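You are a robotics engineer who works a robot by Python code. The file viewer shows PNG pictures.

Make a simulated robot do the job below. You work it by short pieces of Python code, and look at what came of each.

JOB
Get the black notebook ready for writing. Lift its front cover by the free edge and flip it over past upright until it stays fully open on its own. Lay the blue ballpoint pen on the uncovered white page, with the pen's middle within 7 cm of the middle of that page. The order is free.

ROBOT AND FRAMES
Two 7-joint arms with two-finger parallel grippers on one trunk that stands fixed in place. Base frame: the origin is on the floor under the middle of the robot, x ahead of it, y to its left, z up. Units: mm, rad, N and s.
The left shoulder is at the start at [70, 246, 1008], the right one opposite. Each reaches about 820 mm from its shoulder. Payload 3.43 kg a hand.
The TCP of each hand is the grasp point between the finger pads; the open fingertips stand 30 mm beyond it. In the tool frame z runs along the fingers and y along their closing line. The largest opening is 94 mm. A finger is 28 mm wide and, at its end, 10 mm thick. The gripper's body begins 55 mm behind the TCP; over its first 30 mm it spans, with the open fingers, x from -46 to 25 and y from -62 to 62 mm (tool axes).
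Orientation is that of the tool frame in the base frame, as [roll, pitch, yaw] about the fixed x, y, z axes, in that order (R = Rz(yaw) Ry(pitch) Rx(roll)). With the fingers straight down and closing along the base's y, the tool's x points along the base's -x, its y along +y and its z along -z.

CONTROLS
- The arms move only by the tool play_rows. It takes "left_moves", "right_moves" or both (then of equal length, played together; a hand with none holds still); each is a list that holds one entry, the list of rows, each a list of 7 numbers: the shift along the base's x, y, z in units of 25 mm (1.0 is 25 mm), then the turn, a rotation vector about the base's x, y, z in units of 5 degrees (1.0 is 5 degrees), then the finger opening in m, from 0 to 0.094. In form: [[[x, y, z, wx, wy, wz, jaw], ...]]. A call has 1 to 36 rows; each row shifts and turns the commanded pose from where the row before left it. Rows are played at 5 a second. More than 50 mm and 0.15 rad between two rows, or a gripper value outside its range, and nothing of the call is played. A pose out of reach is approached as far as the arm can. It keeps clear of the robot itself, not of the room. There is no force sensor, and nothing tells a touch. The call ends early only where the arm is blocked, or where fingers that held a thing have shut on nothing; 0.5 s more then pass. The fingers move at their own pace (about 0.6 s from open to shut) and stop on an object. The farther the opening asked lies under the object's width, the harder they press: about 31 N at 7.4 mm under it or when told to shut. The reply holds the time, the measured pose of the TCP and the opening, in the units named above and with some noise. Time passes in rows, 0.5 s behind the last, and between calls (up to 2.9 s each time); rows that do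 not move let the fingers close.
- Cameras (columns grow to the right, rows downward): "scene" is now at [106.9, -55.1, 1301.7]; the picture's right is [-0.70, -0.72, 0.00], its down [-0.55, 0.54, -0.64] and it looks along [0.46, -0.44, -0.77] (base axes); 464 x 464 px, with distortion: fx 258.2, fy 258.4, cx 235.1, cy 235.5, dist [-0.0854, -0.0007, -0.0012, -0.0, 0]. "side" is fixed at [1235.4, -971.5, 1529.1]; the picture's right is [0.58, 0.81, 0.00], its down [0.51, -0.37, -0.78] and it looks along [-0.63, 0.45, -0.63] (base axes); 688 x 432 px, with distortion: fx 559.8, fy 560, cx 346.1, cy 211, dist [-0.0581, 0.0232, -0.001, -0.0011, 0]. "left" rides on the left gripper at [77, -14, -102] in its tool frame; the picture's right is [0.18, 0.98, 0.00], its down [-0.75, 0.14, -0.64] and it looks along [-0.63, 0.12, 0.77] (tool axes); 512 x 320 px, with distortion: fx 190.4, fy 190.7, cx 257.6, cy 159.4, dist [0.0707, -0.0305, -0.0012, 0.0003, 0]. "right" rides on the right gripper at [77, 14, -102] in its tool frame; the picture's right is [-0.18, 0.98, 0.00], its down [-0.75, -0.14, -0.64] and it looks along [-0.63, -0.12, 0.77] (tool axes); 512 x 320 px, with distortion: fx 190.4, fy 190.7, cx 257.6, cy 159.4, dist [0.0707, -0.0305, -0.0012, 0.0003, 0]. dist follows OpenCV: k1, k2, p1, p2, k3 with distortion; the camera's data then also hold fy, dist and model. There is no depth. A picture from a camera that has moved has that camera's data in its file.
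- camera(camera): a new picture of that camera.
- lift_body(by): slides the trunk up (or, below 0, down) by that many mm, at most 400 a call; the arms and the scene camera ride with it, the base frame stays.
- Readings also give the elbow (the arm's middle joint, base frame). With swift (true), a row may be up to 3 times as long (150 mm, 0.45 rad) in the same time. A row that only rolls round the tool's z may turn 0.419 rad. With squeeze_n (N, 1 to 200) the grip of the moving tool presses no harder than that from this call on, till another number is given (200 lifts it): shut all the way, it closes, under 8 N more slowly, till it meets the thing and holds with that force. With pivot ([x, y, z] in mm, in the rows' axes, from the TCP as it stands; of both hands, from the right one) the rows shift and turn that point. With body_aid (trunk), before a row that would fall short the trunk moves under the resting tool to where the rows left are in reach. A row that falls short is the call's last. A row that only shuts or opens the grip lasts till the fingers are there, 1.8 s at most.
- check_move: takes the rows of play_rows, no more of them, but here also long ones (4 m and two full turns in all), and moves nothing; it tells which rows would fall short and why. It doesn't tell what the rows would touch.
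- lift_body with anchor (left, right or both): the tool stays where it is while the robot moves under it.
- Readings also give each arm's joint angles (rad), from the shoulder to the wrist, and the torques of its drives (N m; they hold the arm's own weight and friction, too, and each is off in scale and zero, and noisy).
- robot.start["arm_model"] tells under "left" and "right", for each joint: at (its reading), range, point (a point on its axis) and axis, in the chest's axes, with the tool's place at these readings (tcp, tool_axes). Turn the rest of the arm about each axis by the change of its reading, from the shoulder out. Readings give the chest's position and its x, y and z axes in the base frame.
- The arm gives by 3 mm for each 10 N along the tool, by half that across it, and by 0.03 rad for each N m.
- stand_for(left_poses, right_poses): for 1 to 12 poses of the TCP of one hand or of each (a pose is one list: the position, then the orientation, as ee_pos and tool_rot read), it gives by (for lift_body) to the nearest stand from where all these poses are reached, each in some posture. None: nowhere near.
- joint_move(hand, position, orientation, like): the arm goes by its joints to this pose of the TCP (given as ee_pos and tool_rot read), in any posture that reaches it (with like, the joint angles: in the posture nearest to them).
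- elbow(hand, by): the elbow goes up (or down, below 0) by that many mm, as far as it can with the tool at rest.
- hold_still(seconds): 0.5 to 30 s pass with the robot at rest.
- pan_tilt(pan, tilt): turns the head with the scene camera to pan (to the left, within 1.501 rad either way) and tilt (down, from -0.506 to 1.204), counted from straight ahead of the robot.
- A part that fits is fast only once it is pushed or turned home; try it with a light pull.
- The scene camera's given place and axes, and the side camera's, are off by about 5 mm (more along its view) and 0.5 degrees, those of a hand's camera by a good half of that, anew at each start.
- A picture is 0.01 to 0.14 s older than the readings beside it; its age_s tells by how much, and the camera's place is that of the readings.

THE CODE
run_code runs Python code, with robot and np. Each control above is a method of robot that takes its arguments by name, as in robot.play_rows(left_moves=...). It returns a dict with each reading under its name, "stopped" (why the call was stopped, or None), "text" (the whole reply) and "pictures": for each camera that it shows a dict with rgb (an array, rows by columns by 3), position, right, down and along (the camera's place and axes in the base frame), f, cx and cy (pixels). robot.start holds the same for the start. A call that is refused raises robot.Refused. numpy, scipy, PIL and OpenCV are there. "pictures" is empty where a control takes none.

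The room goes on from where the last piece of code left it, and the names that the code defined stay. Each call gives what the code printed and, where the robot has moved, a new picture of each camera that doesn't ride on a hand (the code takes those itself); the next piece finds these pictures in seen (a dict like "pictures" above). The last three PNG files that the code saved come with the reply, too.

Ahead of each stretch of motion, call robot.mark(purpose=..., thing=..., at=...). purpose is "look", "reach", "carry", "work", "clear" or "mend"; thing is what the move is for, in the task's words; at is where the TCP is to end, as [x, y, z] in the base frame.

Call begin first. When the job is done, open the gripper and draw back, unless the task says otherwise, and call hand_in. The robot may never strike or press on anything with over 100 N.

Request:
begin()

```text
The code runs in /workdir/runs/start0.
clock: 0.0
left_ee_pos: [561.1, -29.0, 1032.3]
left_tool_rot: [3.14, 0.0, 3.141]
left_opening: 93.8
left_joint angles: [2.346, -0.255, 0.632, 0.75, 0.354, -1.955, 1.248]
left_joint torques: [15.87, 5.75, 1.09, -6.48, -0.17, 0.03, 0.17]
left_elbow: [283.8, 154.5, 1183.3]
right_ee_pos: [371.0, -425.4, 908.3]
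right_tool_rot: [3.141, 0.002, 3.141]
right_opening: 94.1
right_joint angles: [2.96, 0.005, -0.569, 2.11, 0.398, -1.026, -0.367]
right_joint torques: [6.29, -5.88, -0.63, -4.65, -0.09, 0.06, -0.12]
right_elbow: [146.4, -262.4, 1289.3]
trunk travel left (down, up): [-588.0, 252.0]
chest position: [0.5, 0.2, 1007.8]
chest axes: [[1.0, 0.0, -0.0001], [0.0, 1.0, 0.0002], [0.0001, -0.0002, 1.0]]
head pan, tilt: [-0.768, 0.878]
at 0 s; pictures: scene, side
```

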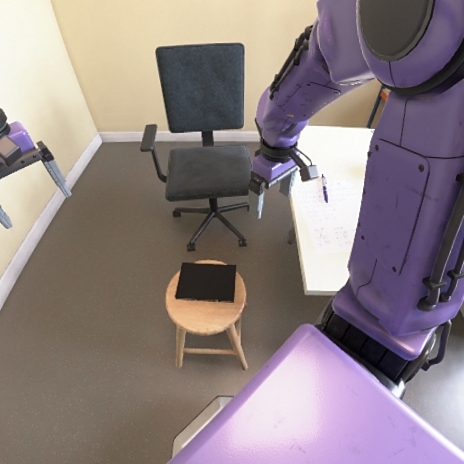

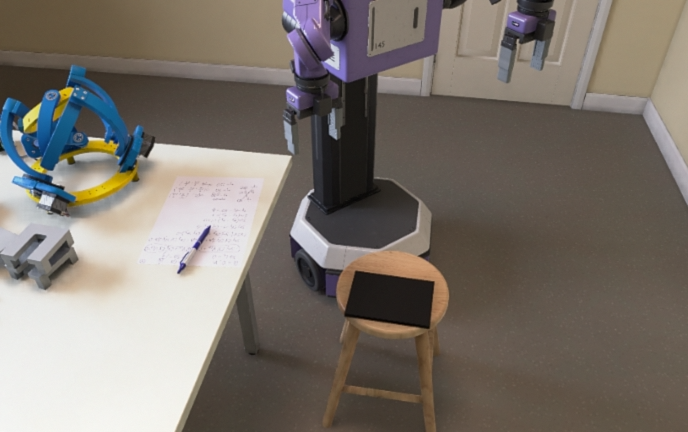

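```python
import cv2, json
from PIL import Image
print(robot.start.keys())
print(robot.start['text'])
print(json.dumps(robot.start['arm_model'],default=lambda a: np.array(a).tolist()))
P={}
for c in ['scene','side','left','right']:
    r=robot.camera(camera=c)
    p=r['pictures'][c]; P[c]=p
    print(c,{k:v for k,v in p.items() if k!='rgb'})
def save(p,name,box=None,s=2):
    im=p['rgb'] if isinstance(p,dict) else p
    im=np.asarray(im)
    if box is not None: im=im[box[1]:box[3],box[0]:box[2]]
    im=cv2.resize(im,None,fx=s,fy=s,interpolation=cv2.INTER_CUBIC)
    Image.fromarray(im.astype(np.uint8)).save(name)
save(P['left'],'left.png'); save(P['right'],'right.png'); save(P['side'],'side_nb.png',(320,230,470,360),7)
```

```text
dict_keys(['stopped', 'text', 'clock', 'left_ee_pos', 'left_tool_rot', 'left_opening', 'left_joint angles', 'left_joint torques', 'left_elbow', 'right_ee_pos', 'right_tool_rot', 'right_opening', 'right_joint angles', 'right_joint torques', 'right_elbow', 'trunk travel left (down, up)', 'chest position', 'chest axes', 'head pan, tilt', 'pictures', 'arm_model'])
clock: 0.0
left_ee_pos: [561.1, -29.0, 1032.3]
left_tool_rot: [3.14, 0.0, 3.141]
left_opening: 93.8
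left_joint angles: [2.346, -0.255, 0.632, 0.75, 0.354, -1.955, 1.248]
left_joint torques: [15.87, 5.75, 1.09, -6.48, -0.17, 0.03, 0.17]
left_elbow: [283.8, 154.5, 1183.3]
right_ee_pos: [371.0, -425.4, 908.3]
right_tool_rot: [3.141, 0.002, 3.141]
right_opening: 94.1
right_joint angles: [2.96, 0.005, -0.569, 2.11, 0.398, -1.026, -0.367]
right_joint torques: [6.29, -5.88, -0.63, -4.65, -0.09, 0.06, -0.12]
right_elbow: [146.4, -262.4, 1289.3]
trunk travel left (down, up): [-588.0, 252.0]
chest position: [0.5, 0.2, 1007.8]
chest axes: [[1.0, 0.0, -0.0001], [0.0, 1.0, 0.0002], [0.0001, -0.0002, 1.0]]
head pan, tilt: [-0.768, 0.878]
{"left": {"at": [2.34625, -0.25412, 0.63163, 0.75084, 0.35413, -1.9539, 1.24843], "range": [[-1.15192, 2.96706], [-0.40143, 2.56563], [-2.56563, 2.56563], [0.03491, 2.51327], [-2.86234, 2.86234], [-2.86234, 2.86234], [-3.00197, 3.00197]], "point": [[69.9, 177.2, 0.1], [69.9, 246.4, 0.0], [129.9, 224.6, 58.9], [283.6, 156.7, 176.1], [375.2, 102.6, 207.9], [561.3, -27.9, 215.1], [561.4, -27.9, 160.1]], "axis": [[0.0, -1.0, 0.0002], [-0.7001, 0.0001, 0.714], [-0.6911, 0.2513, -0.6777], [0.5583, 0.7811, -0.2797], [-0.8184, 0.5737, -0.0316], [-0.822, -0.2734, 0.4996], [-0.0011, 0.0009, 1.0]], "slides": [false, false, false, false, false, false, false], "tcp": [561.5, -28.0, 25.1], "tool_axes": [[-1.0, 0.0006, -0.0011], [0.0006, 1.0, -0.0009], [0.0011, -0.0009, -1.0]]}, "right": {"at": [2.96008, 0.00454, -0.56933, 2.1101, 0.39794, -1.0266, -0.366], "range": [[-1.15192, 2.96706], [-0.40143, 2.56563], [-2.56563, 2.56563], [0.03491, 2.51327], [-2.86234, 2.86234], [-2.86234, 2.86234], [-3.00197, 3.00197]], "point": [[69.9, -176.9, 0.1], [69.9, -246.1, 0.1], [85.5, -246.5, 85.6], [146.7, -263.4, 280.3], [230.0, -321.0, 234.8], [370.5, -425.7, 89.8], [370.6, -425.7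, 34.8]], "axis": [[0.0, -1.0, 0.0002], [0.9836, 0.0, -0.1804], [0.1804, -0.0044, 0.9836], [0.531, 0.8422, -0.0936], [0.6178, -0.4603, -0.6375], [-0.3095, -0.8084, -0.5007], [0.0015, 0.0001, -1.0]], "slides": [false, false, false, false, false, false, false], "tcp": [370.8, -425.7, -100.2], "tool_axes": [[-1.0, 0.0005, -0.0015], [0.0005, 1.0, 0.0001], [0.0015, 0.0001, -1.0]]}}
scene {'position': array([ 106.9,  -55.1, 1301.7]), 'right': array([-0.6952, -0.7188,  0.    ]), 'down': array([-0.5535,  0.5354, -0.638 ]), 'along': array([ 0.4586, -0.4435, -0.7701]), 'f': 258.2, 'cx': 235.1, 'cy': 235.5, 'fy': 258.4, 'dist': array([-0.0854, -0.0007, -0.0012, -0.    ,  0.    ]), 'model': 'radial', 'age_s': 0.025}
side {'position': array([1235.4, -971.5, 1529.1]), 'right': array([0.585, 0.811, 0.   ]), 'down': array([ 0.5102, -0.3681, -0.7773]), 'along': array([-0.6304,  0.4547, -0.6291]), 'f': 559.8, 'cx': 346.1, 'cy': 211.0, 'fy': 560.0, 'dist': array([-0.0581,  0.0232, -0.001 , -0.0011,  0.    ]), 'model': 'radial', 'age_s': 0.096}
left {'position': array([ 483.5,  -41.9, 1133.9]), 'right': array([-0.1835,  0.983 , -0.001 ]), 'down': array([0.7542, 0.1414, 0.6412]), 'along': array([ 0.6304,  0.1169, -0.7674]), 'f': 190.4, 'cx': 257.6, 'cy': 159.4, 'fy': 190.7, 'dist': array([ 0.0707, -0.0305, -0.0012,  0.0003,  0.    ]), 'model': 'radial', 'age_s': 0.026}
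right {'position': array([ 293.2, -411.1, 1009.1]), 'right': array([1.844e-01, 9.828e-01, 4.000e-04]), 'down': array([ 0.753 , -0.1416,  0.6426]), 'along': array([ 0.6316, -0.1183, -0.7662]), 'f': 190.4, 'cx': 257.6, 'cy': 159.4, 'fy': 190.7, 'dist': array([ 0.0707, -0.0305, -0.0012,  0.0003,  0.    ]), 'model': 'radial', 'age_s': 0.044}
at 0 s; pictures: left.png, right.png, side_nb.png
```

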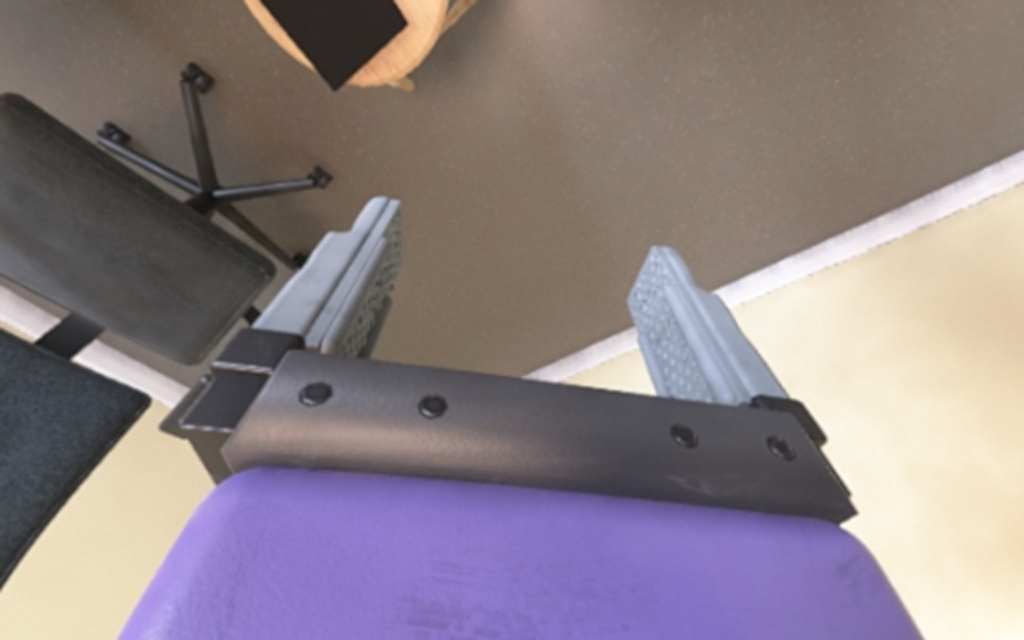

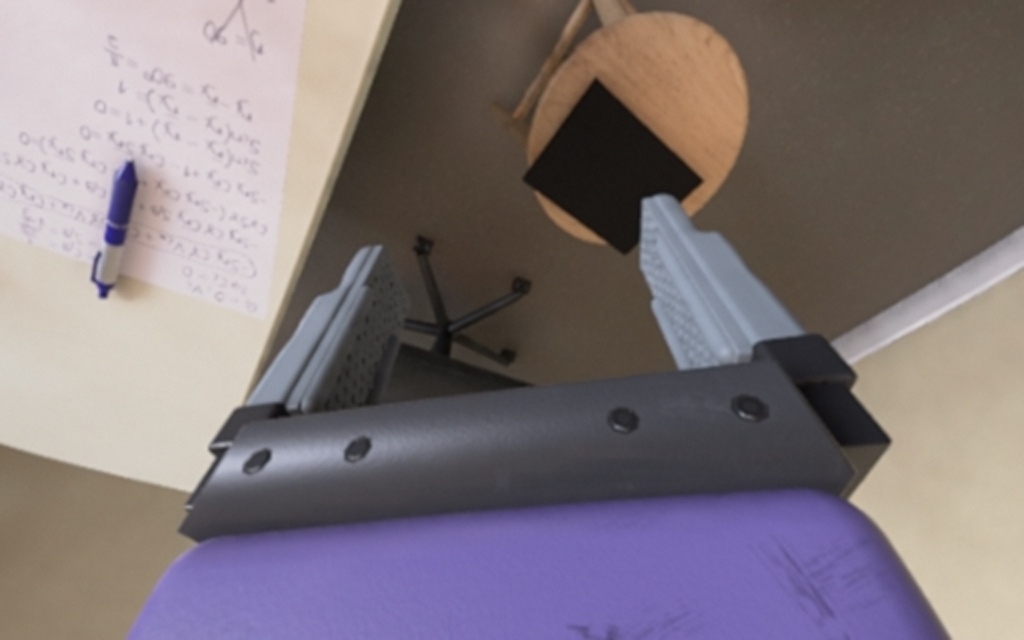

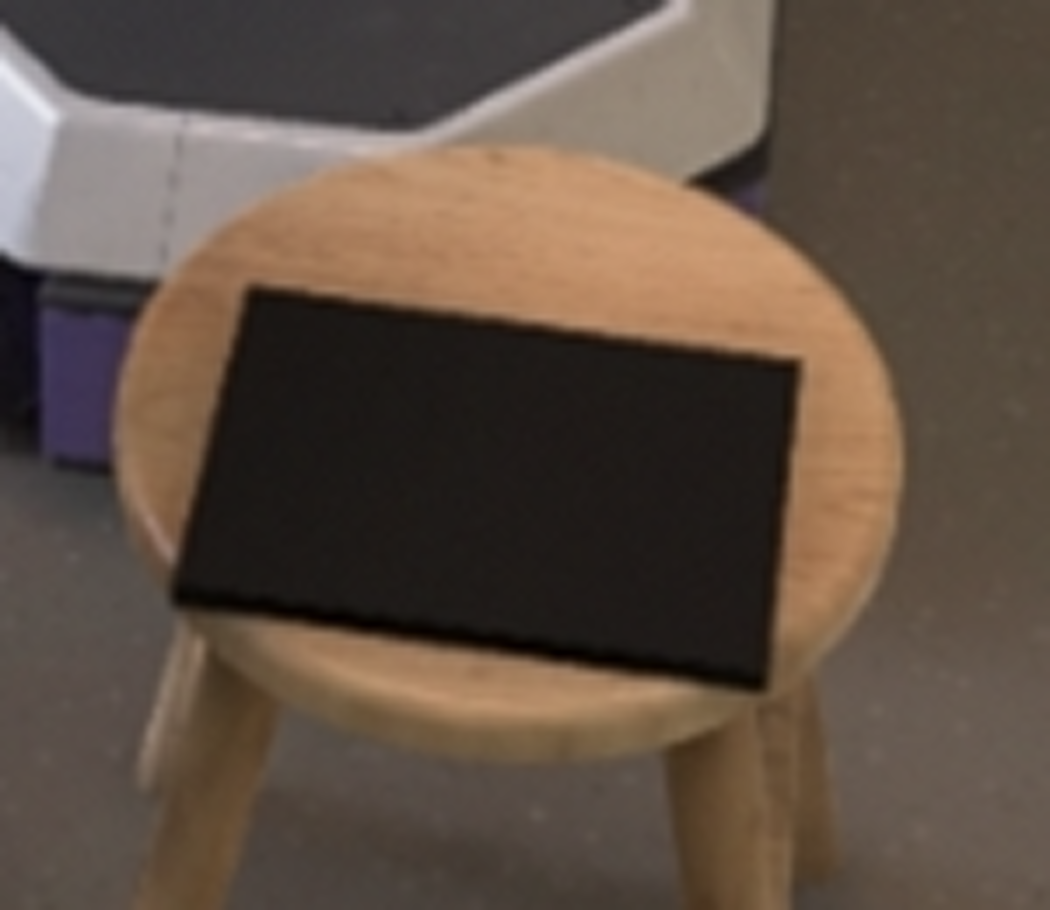

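```python
def avg(c,n=8):
    ps=[robot.camera(camera=c)['pictures'][c] for i in range(n)]
    p=dict(ps[-1]); p['rgb']=np.mean([q['rgb'].astype(np.float32) for q in ps],axis=0)
    for k in ['position','right','down','along']: p[k]=np.mean([q[k] for q in ps],axis=0)
    return p
def save(p,name,box=None,s=2,gamma=1.0):
    im=p['rgb'] if isinstance(p,dict) else p
    im=np.asarray(im).astype(np.float32)
    if box is not None: im=im[box[1]:box[3],box[0]:box[2]]
    im=cv2.resize(im,None,fx=s,fy=s,interpolation=cv2.INTER_CUBIC)
    im=255*(np.clip(im,0,255)/255)**gamma
    Image.fromarray(im.astype(np.uint8)).save(name)
for c in ['scene','side','left','right']: P[c]=avg(c)
save(P['scene'],'scene_nb.png',(160,250,255,340),11,0.7); save(P['right'],'right_nb.png',(250,0,380,135),7,0.6); save(P['side'],'side_pen.png',(130,160,300,290),6)
print(robot.camera(camera='side')['clock'])
```

```text
Traceback (most recent call last):
  File "code2", line 16, in <module>
    print(robot.camera(camera='side')['clock'])
          ~~~~~~~~~~~~~~~~~~~~~~~~~~~^^^^^^^^^
KeyError: 'clock'
at 0 s; pictures: scene_nb.png, right_nb.png, side_pen.png
```

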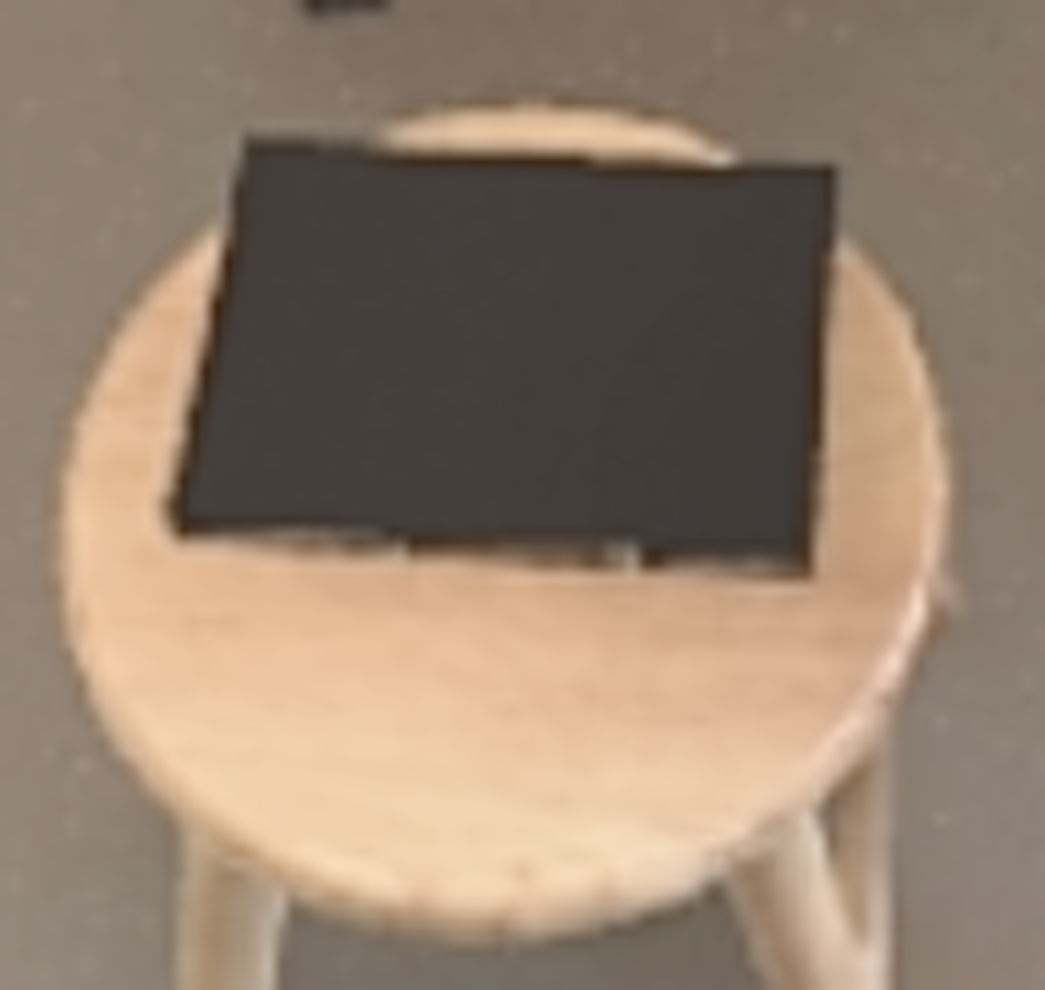

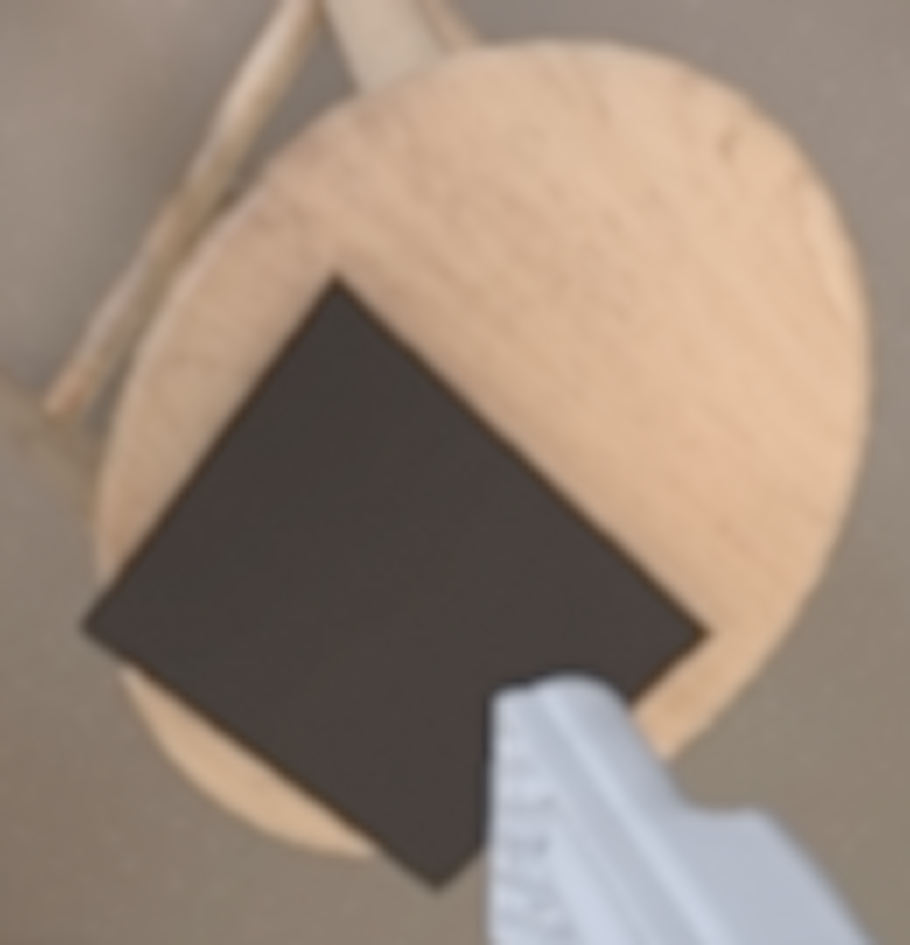

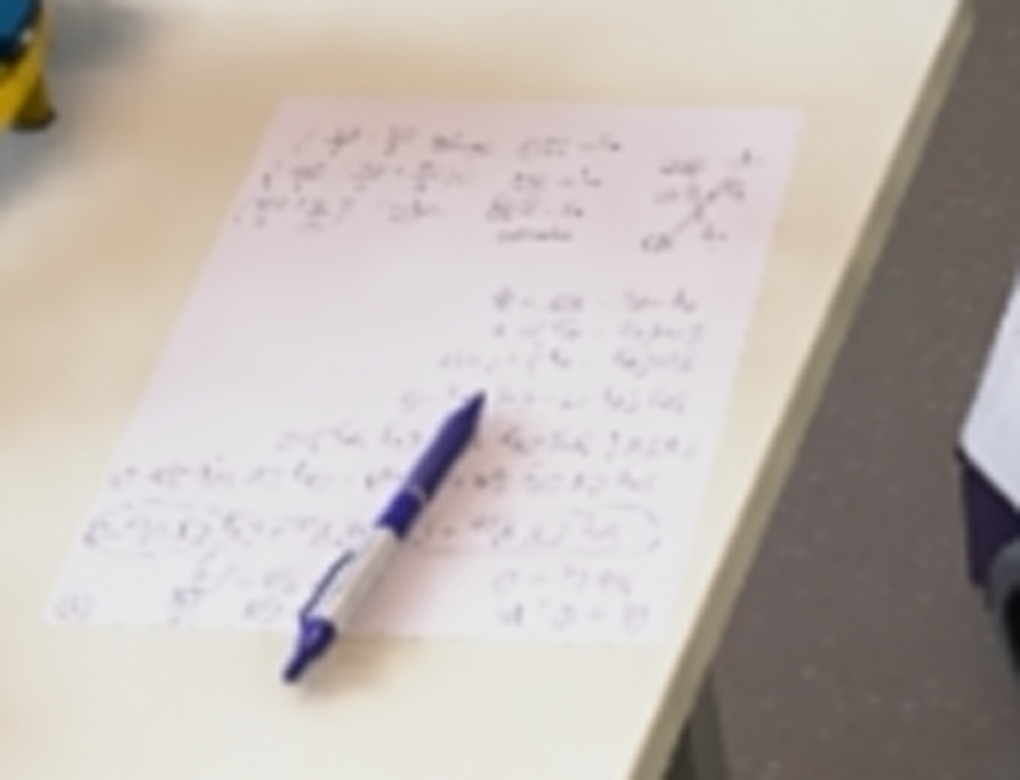

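```python
from scipy.spatial.transform import Rotation as Rot
from scipy.optimize import least_squares
np.set_printoptions(precision=3,suppress=True,linewidth=160)
def KD(p): return np.array([[p['f'],0,p['cx']],[0,p['fy'],p['cy']],[0,0,1.]]),np.array(p['dist'],float)
def Rc(p): return np.array([p['right'],p['down'],p['along']],float)
def ray(p,uv):
    K,D=KD(p)
    n=cv2.undistortPointsIter(np.array([[uv]],float),K,D,None,None,(3,100,1e-9))[0,0]
    d=Rc(p).T@np.array([n[0],n[1],1]); return np.array(p['position'],float),d/np.linalg.norm(d)
def proj(p,X):
    K,D=KD(p); X=np.atleast_2d(np.array(X,float)); Y=(X-p['position'])@Rc(p).T
    return cv2.projectPoints(Y,np.zeros(3),np.zeros(3),K,D)[0][:,0]
def onz(p,uv,z):
    o,d=ray(p,uv); return o+d*(z-o[2])/d[2]
def tri(obs):
    A=np.zeros((3,3));b=np.zeros(3)
    for p,uv in obs:
        o,d=ray(p,uv);M=np.eye(3)-np.outer(d,d);A+=M;b+=M@o
    X=np.linalg.solve(A,b)
    return X,[np.round(proj(p,X)[0]-uv,1) for p,uv in obs]
def un(box,s,x,y): return np.array([box[0]+(x+.5)/s-.5,box[1]+(y+.5)/s-.5])
sc=lambda x,y:(P['scene'],un((160,250),11,x,y)); sd=lambda x,y:(P['side'],un((320,230),7,x,y)); rt=lambda x,y:(P['right'],un((250,0),7,x,y)); lf=lambda x,y:(P['left'],un((0,0),2,x,y))
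print('near right',tri([sc(812,560),sd(247,287),rt(336,272)]))
print('near left',tri([sc(168,520),sd(803,360),rt(712,632),lf(408,24)]))
print('far left',tri([sc(246,140),sd(768,675),rt(438,892),lf(334,91)]))
print('far right',tri([sc(836,167),sd(172,592),rt(80,627)]))
save(P['scene'],'scene_pen.png',(295,160,355,220),12); save(P['right'],'right_pen.png',(20,65,100,165),9); save(P['side'],'side_nb.png',(335,260,445,340),10,0.45)
```

```text
near right (array([ 391.516, -330.312,  466.772]), [array([1.7, 0.4]), array([1.1, 0.1]), array([0.7, 1.4])])
near left (array([ 544.782, -185.493,  465.213]), [array([0.7, 1.4]), array([0.9, 0.7]), array([1.4, 1.2]), array([-2. , -1.1])])
far left (array([ 646.585, -293.786,  462.117]), [array([0.9, 1.3]), array([1.4, 0.3]), array([0.5, 1.2]), array([-1.4, -0.6])])
far right (array([ 494.021, -438.843,  462.772]), [array([1.3, 0.8]), array([ 1.2, -0.1]), array([-0. ,  1.5])])
at 0 s; pictures: scene_pen.png, right_pen.png, side_nb.png
```

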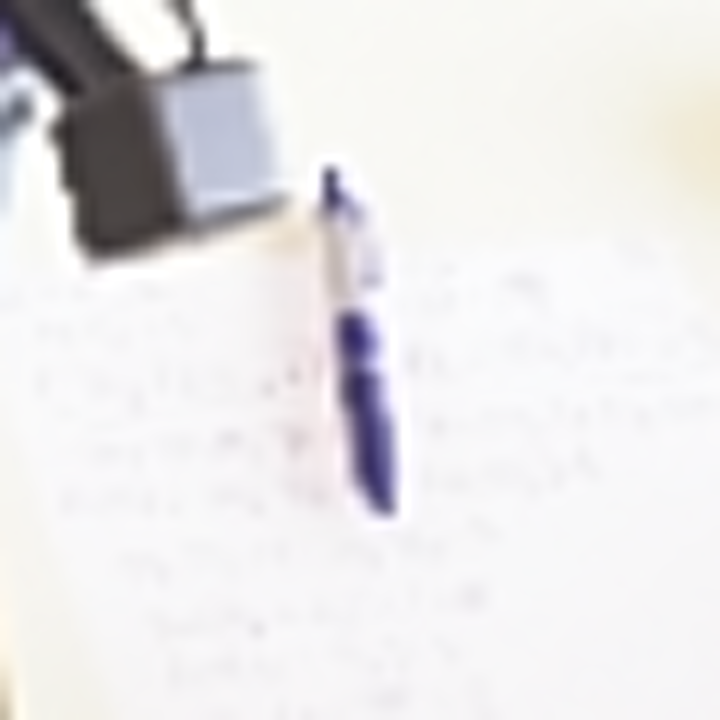

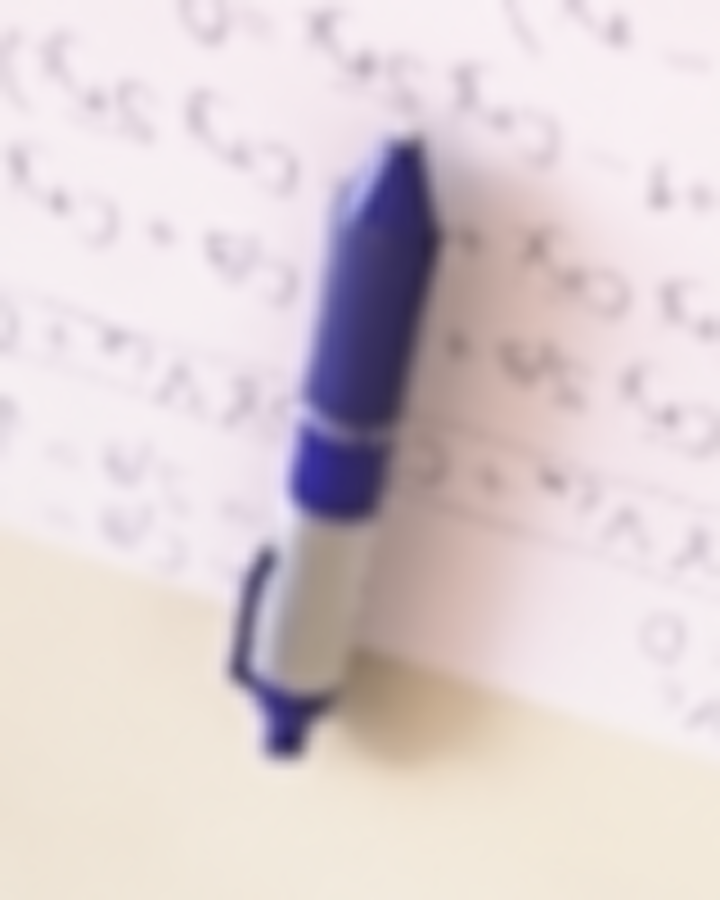

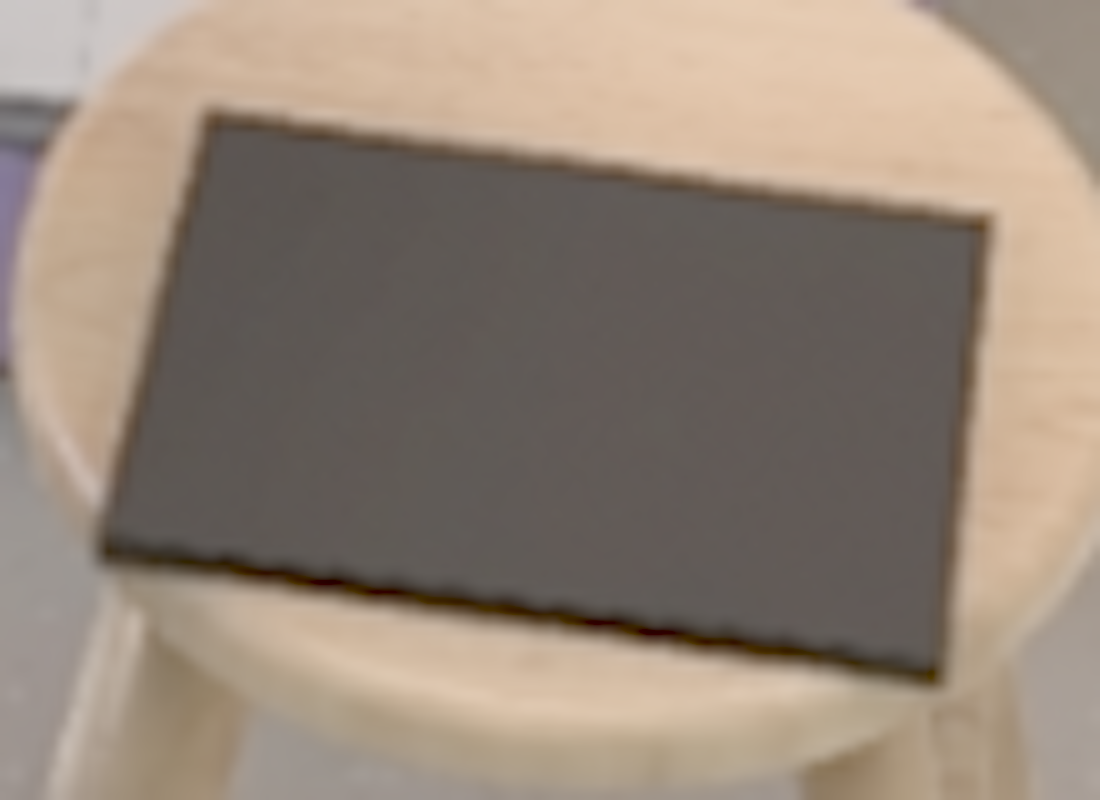

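```python
scp=lambda x,y:(P['scene'],un((295,160),12,x,y)); sdp=lambda x,y:(P['side'],un((130,160),6,x,y)); rtp=lambda x,y:(P['right'],un((20,65),9,x,y))
print('tip',tri([scp(388,517),sdp(484,392),rtp(407,138)]))
print('button',tri([scp(329,168),sdp(287,682),rtp(283,755)]))
print('blue/white',tri([scp(353,311),sdp(389,532),rtp(333,515)]))
print('ring',tri([scp(359,365),sdp(415,492),rtp(347,430)]))
for uv in [(291,155),(240,277),(178,430),(150,144)]: print('table side',onz(P['side'],uv,750))
for uv in [(304,291),(289,195),(340,292)]: print('table scene',onz(P['scene'],uv,750))
for uv in [(166,197),(248,191)]: print('chair',onz(P['scene'],uv,480))
print('chair corner',tri([(P['scene'],np.array([166,197.])),lf(274,268)]))
# fingertip check in the right camera
def pose(r,h='right'): return np.array(r[h+'_ee_pos'],float),Rot.from_euler('xyz',r[h+'_tool_rot']).as_matrix()
t,R=pose(robot.start)
p=P['right']
im=cv2.resize(p['rgb'],None,fx=6,fy=6,interpolation=cv2.INTER_CUBIC).clip(0,255).astype(np.uint8)
for sy in (1,-1):
    pts=[t+R@np.array([x,sy*y,30]) for x,y in [(14,47),(-14,47),(-14,57),(14,57)]]
    q=(proj(p,pts)+.5)*6-.5
    cv2.polylines(im,[q.round().astype(np.int32)],True,(255,0,0),1)
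    for x in (14,-14):
        q=(proj(p,[t+R@np.array([x,sy*47,z]) for z in (30,0,-30)])+.5)*6-.5
        cv2.polylines(im,[q.round().astype(np.int32)],False,(0,255,0),1)
Image.fromarray(np.hstack([im[540:1300,700:1300],im[540:1300,1850:2450]])).save('fing.png')
save(P['side'],'side_f.png',(485,0,570,95),10); save(P['scene'],'scene_f.png',(0,105,90,240),7)
```

```text
tip (array([ 329.684, -671.978,  751.578]), [array([0.3, 0.1]), array([1.9, 1. ]), array([-4.2, -0.6])])
button (array([ 423.338, -786.894,  749.928]), [array([0.2, 0.7]), array([1.8, 1. ]), array([-3.7,  1.3])])
blue/white (array([ 380.347, -731.21 ,  754.068]), [array([0.2, 0.6]), array([1.7, 0.9]), array([-4.1,  0.9])])
ring (array([ 367.128, -715.214,  753.876]), [array([0.4, 0.2]), array([1.9, 1. ]), array([-3.7,  0.2])])
table side [ 191.018 -389.765  750.   ]
table side [ 499.276 -693.675  750.   ]
table side [ 731.759 -919.825  750.   ]
table side [ -70.839 -661.48   750.   ]
table scene [ 198.459 -371.454  750.   ]
table scene [ 436.351 -614.31   750.   ]
table scene [ 135.293 -431.02   750.   ]
chair [ 995.361 -457.146  480.   ]
chair [ 753.444 -767.116  480.   ]
chair corner (array([ 989.768, -448.37 ,  476.399]), [array([-0.7,  2. ]), array([-2.7,  1.1])])
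at 0 s; pictures: fing.png, side_f.png, scene_f.png
```

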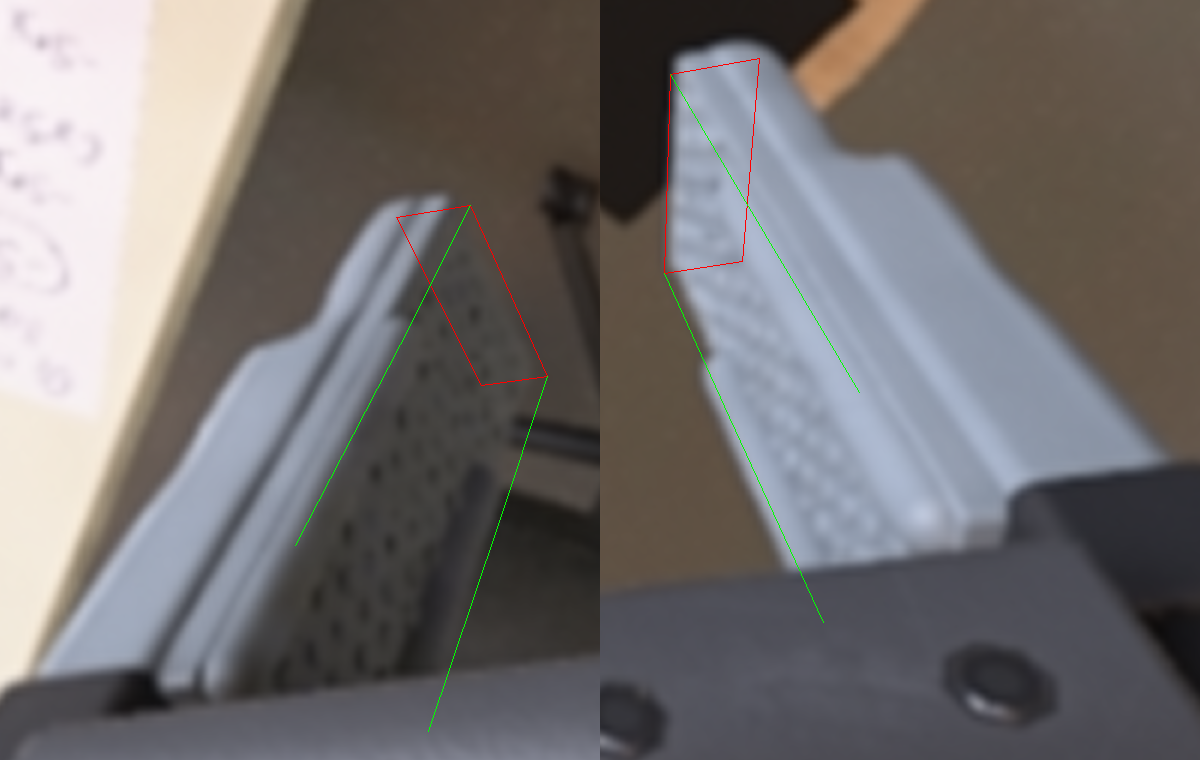

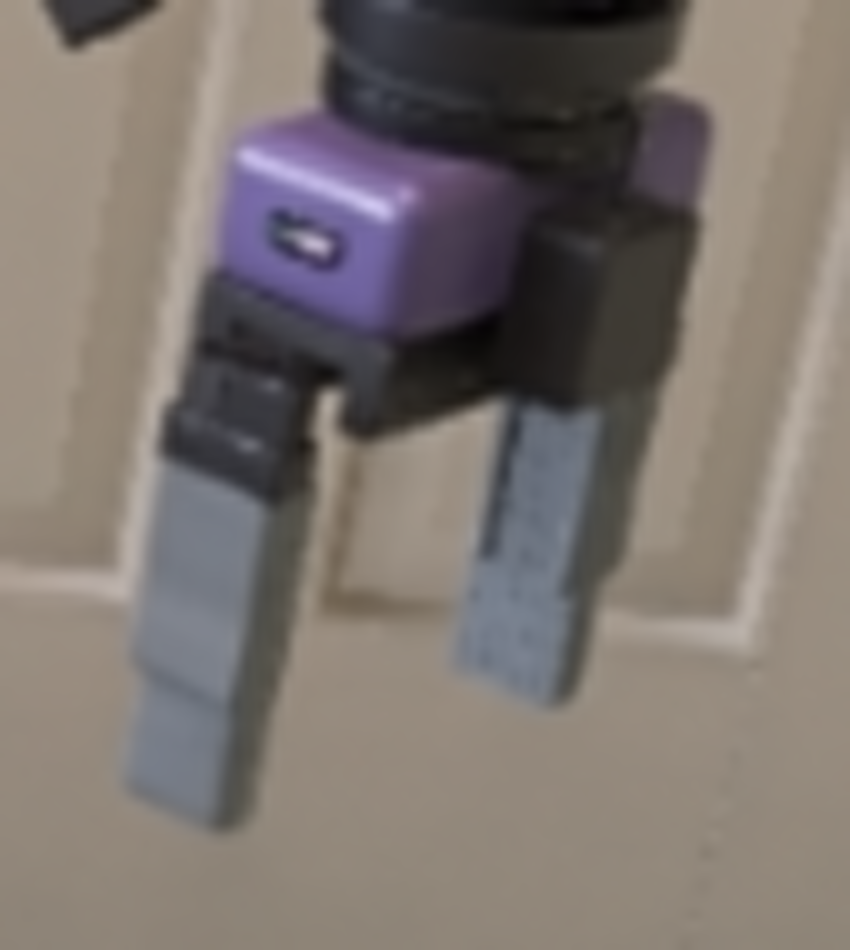

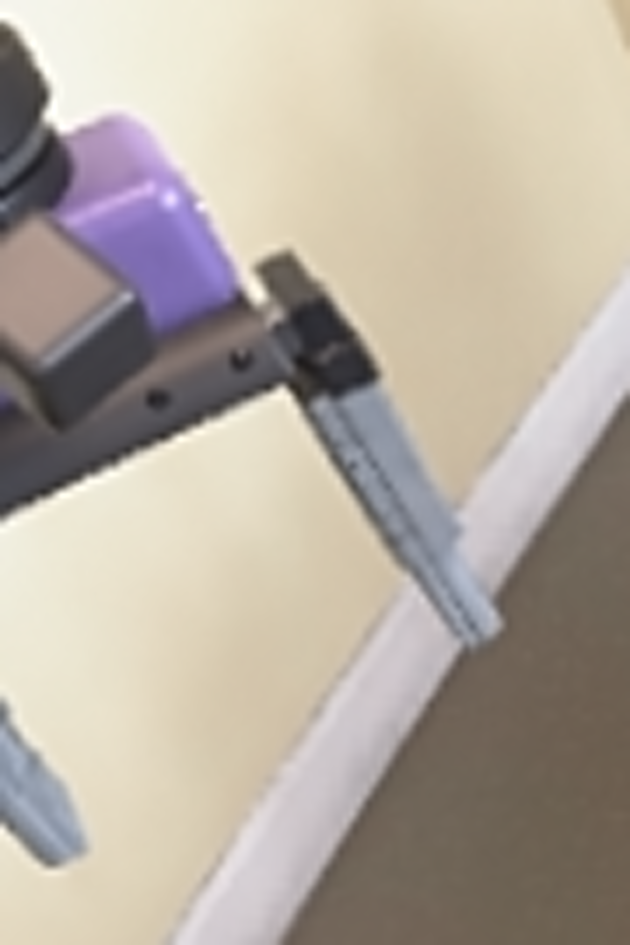

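```python
AM=robot.start['arm_model']['right']; chest=np.array(robot.start['chest position'],float)
def fk(q):
    R=np.eye(3);t=np.zeros(3);pts=[]
    for i in range(7):
        p=np.array(AM['point'][i],float);a=np.array(AM['axis'][i],float);a/=np.linalg.norm(a)
        pts.append(R@p+t+chest)
        Ri=Rot.from_rotvec(a*(q[i]-AM['at'][i])).as_matrix()
        t=t+R@(p-Ri@p);R=R@Ri
    return R@np.array(AM['tcp'])+t+chest,R@np.array(AM['tool_axes']).T,np.array(pts)
def ik(q,t,R):
    q=np.array(q,float)
    for k in range(30):
        def e(q):
            a,b,_=fk(q);return np.r_[(a-t)/300,Rot.from_matrix(b@R.T).as_rotvec()]
        e0=e(q)
        if np.linalg.norm(e0)<1e-4:break
        J=np.array([(e(q+1e-5*np.eye(7)[i])-e0)/1e-5 for i in range(7)]).T
        q-=J.T@np.linalg.solve(J@J.T+1e-4*np.eye(6),e0)
    return q
ez=np.array([0,0,1.]);ang=np.radians(43.45)
V=np.array([np.cos(ang),np.sin(ang),0]);U=np.array([np.sin(ang),-np.cos(ang),0]);F=np.array([468,-258,464.])
def Rtool(th):
    th=np.radians(th);z=np.cos(th)*U-np.sin(th)*ez;x=-V
    return np.array([x,np.cross(z,x),z]).T
def tcp_for(tip,R,g): return tip-R@np.array([0,g/2,30])
cmd=list(pose(robot.start))+[94.]
def rows_of(poses,start=None):
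    t0,R0,_=start or cmd;rows=[]
    for t,R,g in poses:
        rows.append([*map(float,(t-t0)/25),*map(float,Rot.from_matrix(R@R0.T).as_rotvec()/np.radians(5)),float(g/1000)]);t0,R0=t,R
    return rows
def sm(s): return s*s*(3-2*s)
def bez(ctrl,s):
    c=np.array(ctrl,float)
    while len(c)>1:c=c[:-1]*(1-s)+c[1:]*s
    return c[0]
def seg(a,b,n,via=()):
    w=Rot.from_matrix(b[1]@a[1].T).as_rotvec();out=[]
    for i in range(1,n+1):
        s=sm(i/n);out.append((bez([a[0],*via,b[0]],s),Rot.from_rotvec(w*s).as_matrix()@a[1],b[2]))
    return out
def play(poses,**k):
    global cmd,last
    r=robot.play_rows(right_moves=[rows_of(poses)],**k);last=r
    cmd=list(poses[-1]);t,R=pose(r)
    print('stopped',r['stopped'],'pos',t,'err',t-cmd[0],'roterr',np.degrees(Rot.from_matrix(R@cmd[1].T).as_rotvec()),'open',r['right_opening'],'\nelbow',r['right_elbow'],'q',r['right_joint angles'],'tau',r['right_joint torques'],'chest',r['chest position'])
    return r
def sim(poses,q,every=3):
    for i,(t,R,g) in enumerate(poses):
        q=ik(q,t,R)
        if i%every==0 or i==len(poses)-1: print(i,t.round(0),q.round(2),'elbow',fk(q)[2][3].round(0),'wrist',fk(q)[2][5].round(0))
    return q
R1=Rtool(50);T1=tcp_for(F-55*U+70*ez,R1,40)
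path=seg(cmd,(T1,R1,40),18)
q=sim(path,robot.start['right_joint angles'])
r=robot.check_move(right_moves=[rows_of(path)]);print(r)
```

```text
0 [ 372. -424.  905.] [ 2.96  0.   -0.56  2.12  0.39 -1.01 -0.37] elbow [ 148. -262. 1288.] wrist [ 371. -423. 1095.]
3 [ 378. -399.  866.] [ 2.9  -0.04 -0.47  2.22  0.34 -0.77 -0.45] elbow [ 165. -248. 1283.] wrist [ 371. -383. 1055.]
6 [ 390. -355.  795.] [ 2.72 -0.14 -0.28  2.32  0.27 -0.34 -0.52] elbow [ 213. -214. 1259.] wrist [ 368. -315.  979.]
9 [ 404. -303.  711.] [ 2.43 -0.4  -0.11  2.29  0.27  0.04 -0.5 ] elbow [ 268. -136. 1190.] wrist [ 361. -240.  885.]
12 [ 417. -255.  634.] [ 2.11 -0.81 -0.14  2.11  0.41  0.17 -0.43] elbow [ 260.  -40. 1087.] wrist [ 352. -175.  794.]
15 [ 426. -222.  581.] [ 1.73 -1.11 -0.46  1.93  0.62  0.1  -0.38] elbow [ 213.    8. 1003.] wrist [ 345. -135.  730.]
17 [ 427. -215.  570.] [ 1.57 -1.17 -0.62  1.88  0.69  0.07 -0.38] elbow [198.  14. 983.] wrist [ 343. -127.  715.]
{'stopped': None, 'text': 'every row is in reach', 'every row is in reach': '', 'pictures': {}}
at 0 s; pictures: scene, side
```

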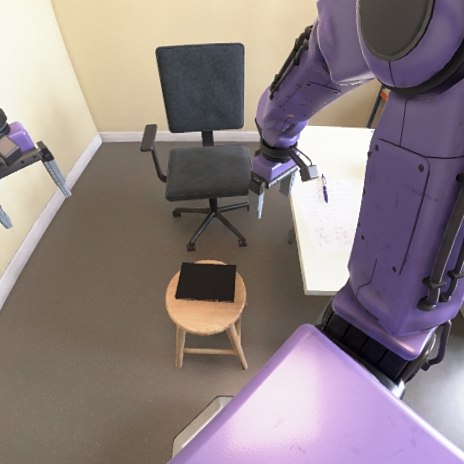

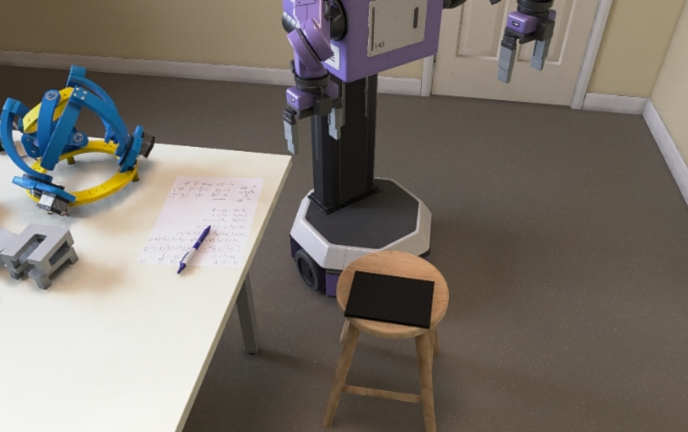

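```python
robot.mark(purpose="reach",thing="free edge of the notebook's front cover",at=[float(a) for a in T1])
r=play(path)
H=[]
def shot(n=4):
    p=avg('right',n);p['cmd']=list(cmd);p['meas']=pose(last);H.append(p);return p
p=shot();save(p,'h1.png',None,2.5,0.7)
print({k:v for k,v in p.items() if k!='rgb'})
```

```text
stopped None pos [ 426.4 -216.7  573.3] err [-1.05  -1.505  3.463] roterr [ 0.469  0.049 -0.271] open 40.7 
elbow [353.0, -195.0, 1048.2] q [1.815, -0.157, 0.241, 1.894, -1.796, -1.051, 1.813] tau [9.44, 0.34, 1.28, -0.55, -0.16, -0.37, -0.14] chest [-0.2, 0.5, 1008.0]
{'position': array([ 317.4, -215.4,  640.6]), 'right': array([-0.381,  0.681, -0.625]), 'down': array([0.344, 0.732, 0.588]), 'along': array([ 0.858,  0.009, -0.513]), 'f': 190.4, 'cx': 257.6, 'cy': 159.4, 'fy': 190.7, 'dist': array([ 0.071, -0.03 , -0.001,  0.   ,  0.   ]), 'model': 'radial', 'age_s': 0.041, 'cmd': [array([ 427.45 , -215.195,  569.837]), array([[-0.726, -0.527,  0.442],
       [-0.688,  0.556, -0.467],
       [ 0.   , -0.643, -0.766]]), 40], 'meas': (array([ 426.4, -216.7,  573.3]), array([[-0.729, -0.525,  0.439],
       [-0.684,  0.564, -0.462],
       [-0.005, -0.638, -0.77 ]]))}
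at 6 s; pictures: scene, side, h1.png
```

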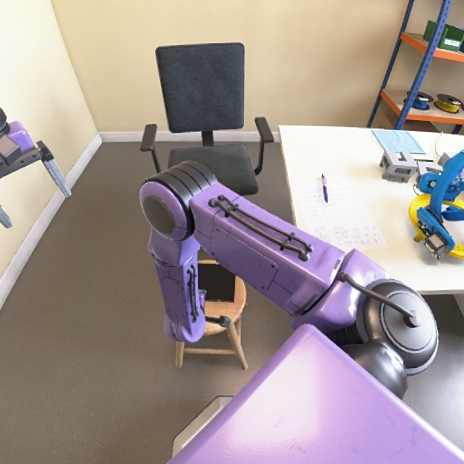

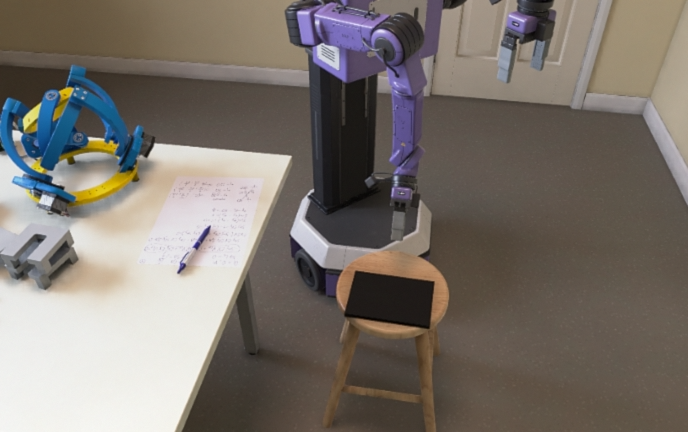

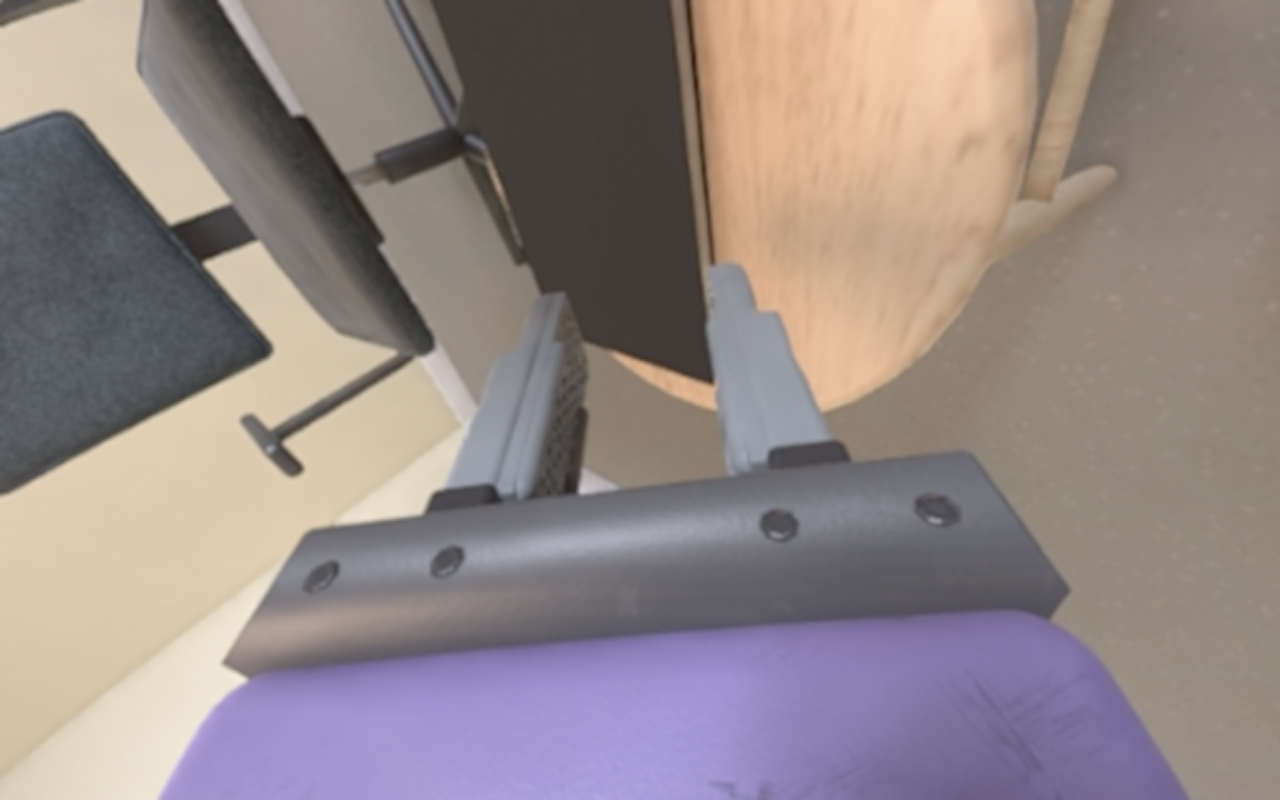

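```python
p=H[0]
save(p,'h1z.png',(250,0,320,130),8,0.6)
g=p['rgb'].mean(2)
for row in (3,20,50,80):
    c0=262+row//7
    print(row,c0,g[row,c0:c0+24].round(0).astype(int))
def nb(X): X=np.array(X)-F; return np.array([X@U,X@V,X[...,2]+F[2]]).T
def wd(u,v,z): return F*[1,1,0]+np.multiply.outer(u,U)+np.multiply.outer(v,V)+np.multiply.outer(z,ez)
def ortho(p,z,ur,vr,res=1.):
    uu,vv=np.meshgrid(np.arange(ur[1],ur[0],-res),np.arange(vr[1],vr[0],-res),indexing='ij')
    q=proj(p,wd(uu.ravel(),vv.ravel(),np.full(uu.size,z))).reshape(*uu.shape,2).astype(np.float32)
    return cv2.remap(np.asarray(p['rgb'],np.float32),q[...,0],q[...,1],cv2.INTER_CUBIC)
ims=[ortho(q,450,(-200,200),(-200,200)) for q in (P['right'],H[0],P['side'],P['scene'])]
save(np.vstack([np.hstack(ims[:2]),np.hstack(ims[2:])]),'o.png',None,1.4)
print(nb(p['position']))
```

```text
3 262 [ 34  33  34  34  32  30  44  72  83  84  83  71  44  18  49  88 105 110 113 118 128 138 144 148]
20 264 [ 33  33  33  32  33  28  43  77  87  89  86  70  34  25  65  98 106 106 109 117 126 135 143 149]
50 269 [ 33  33  33  30  39  68  88  93  91  74  36  34  77 104 114 115 118 125 132 137 141 147 152 154]
80 273 [ 33  32  31  31  51  79  88  86  71  36  51  93 108 112 117 120 126 132 136 137 141 146 149 150]
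[-134.497  -80.035  640.6  ]
at 6 s; pictures: h1z.png, o.png
```

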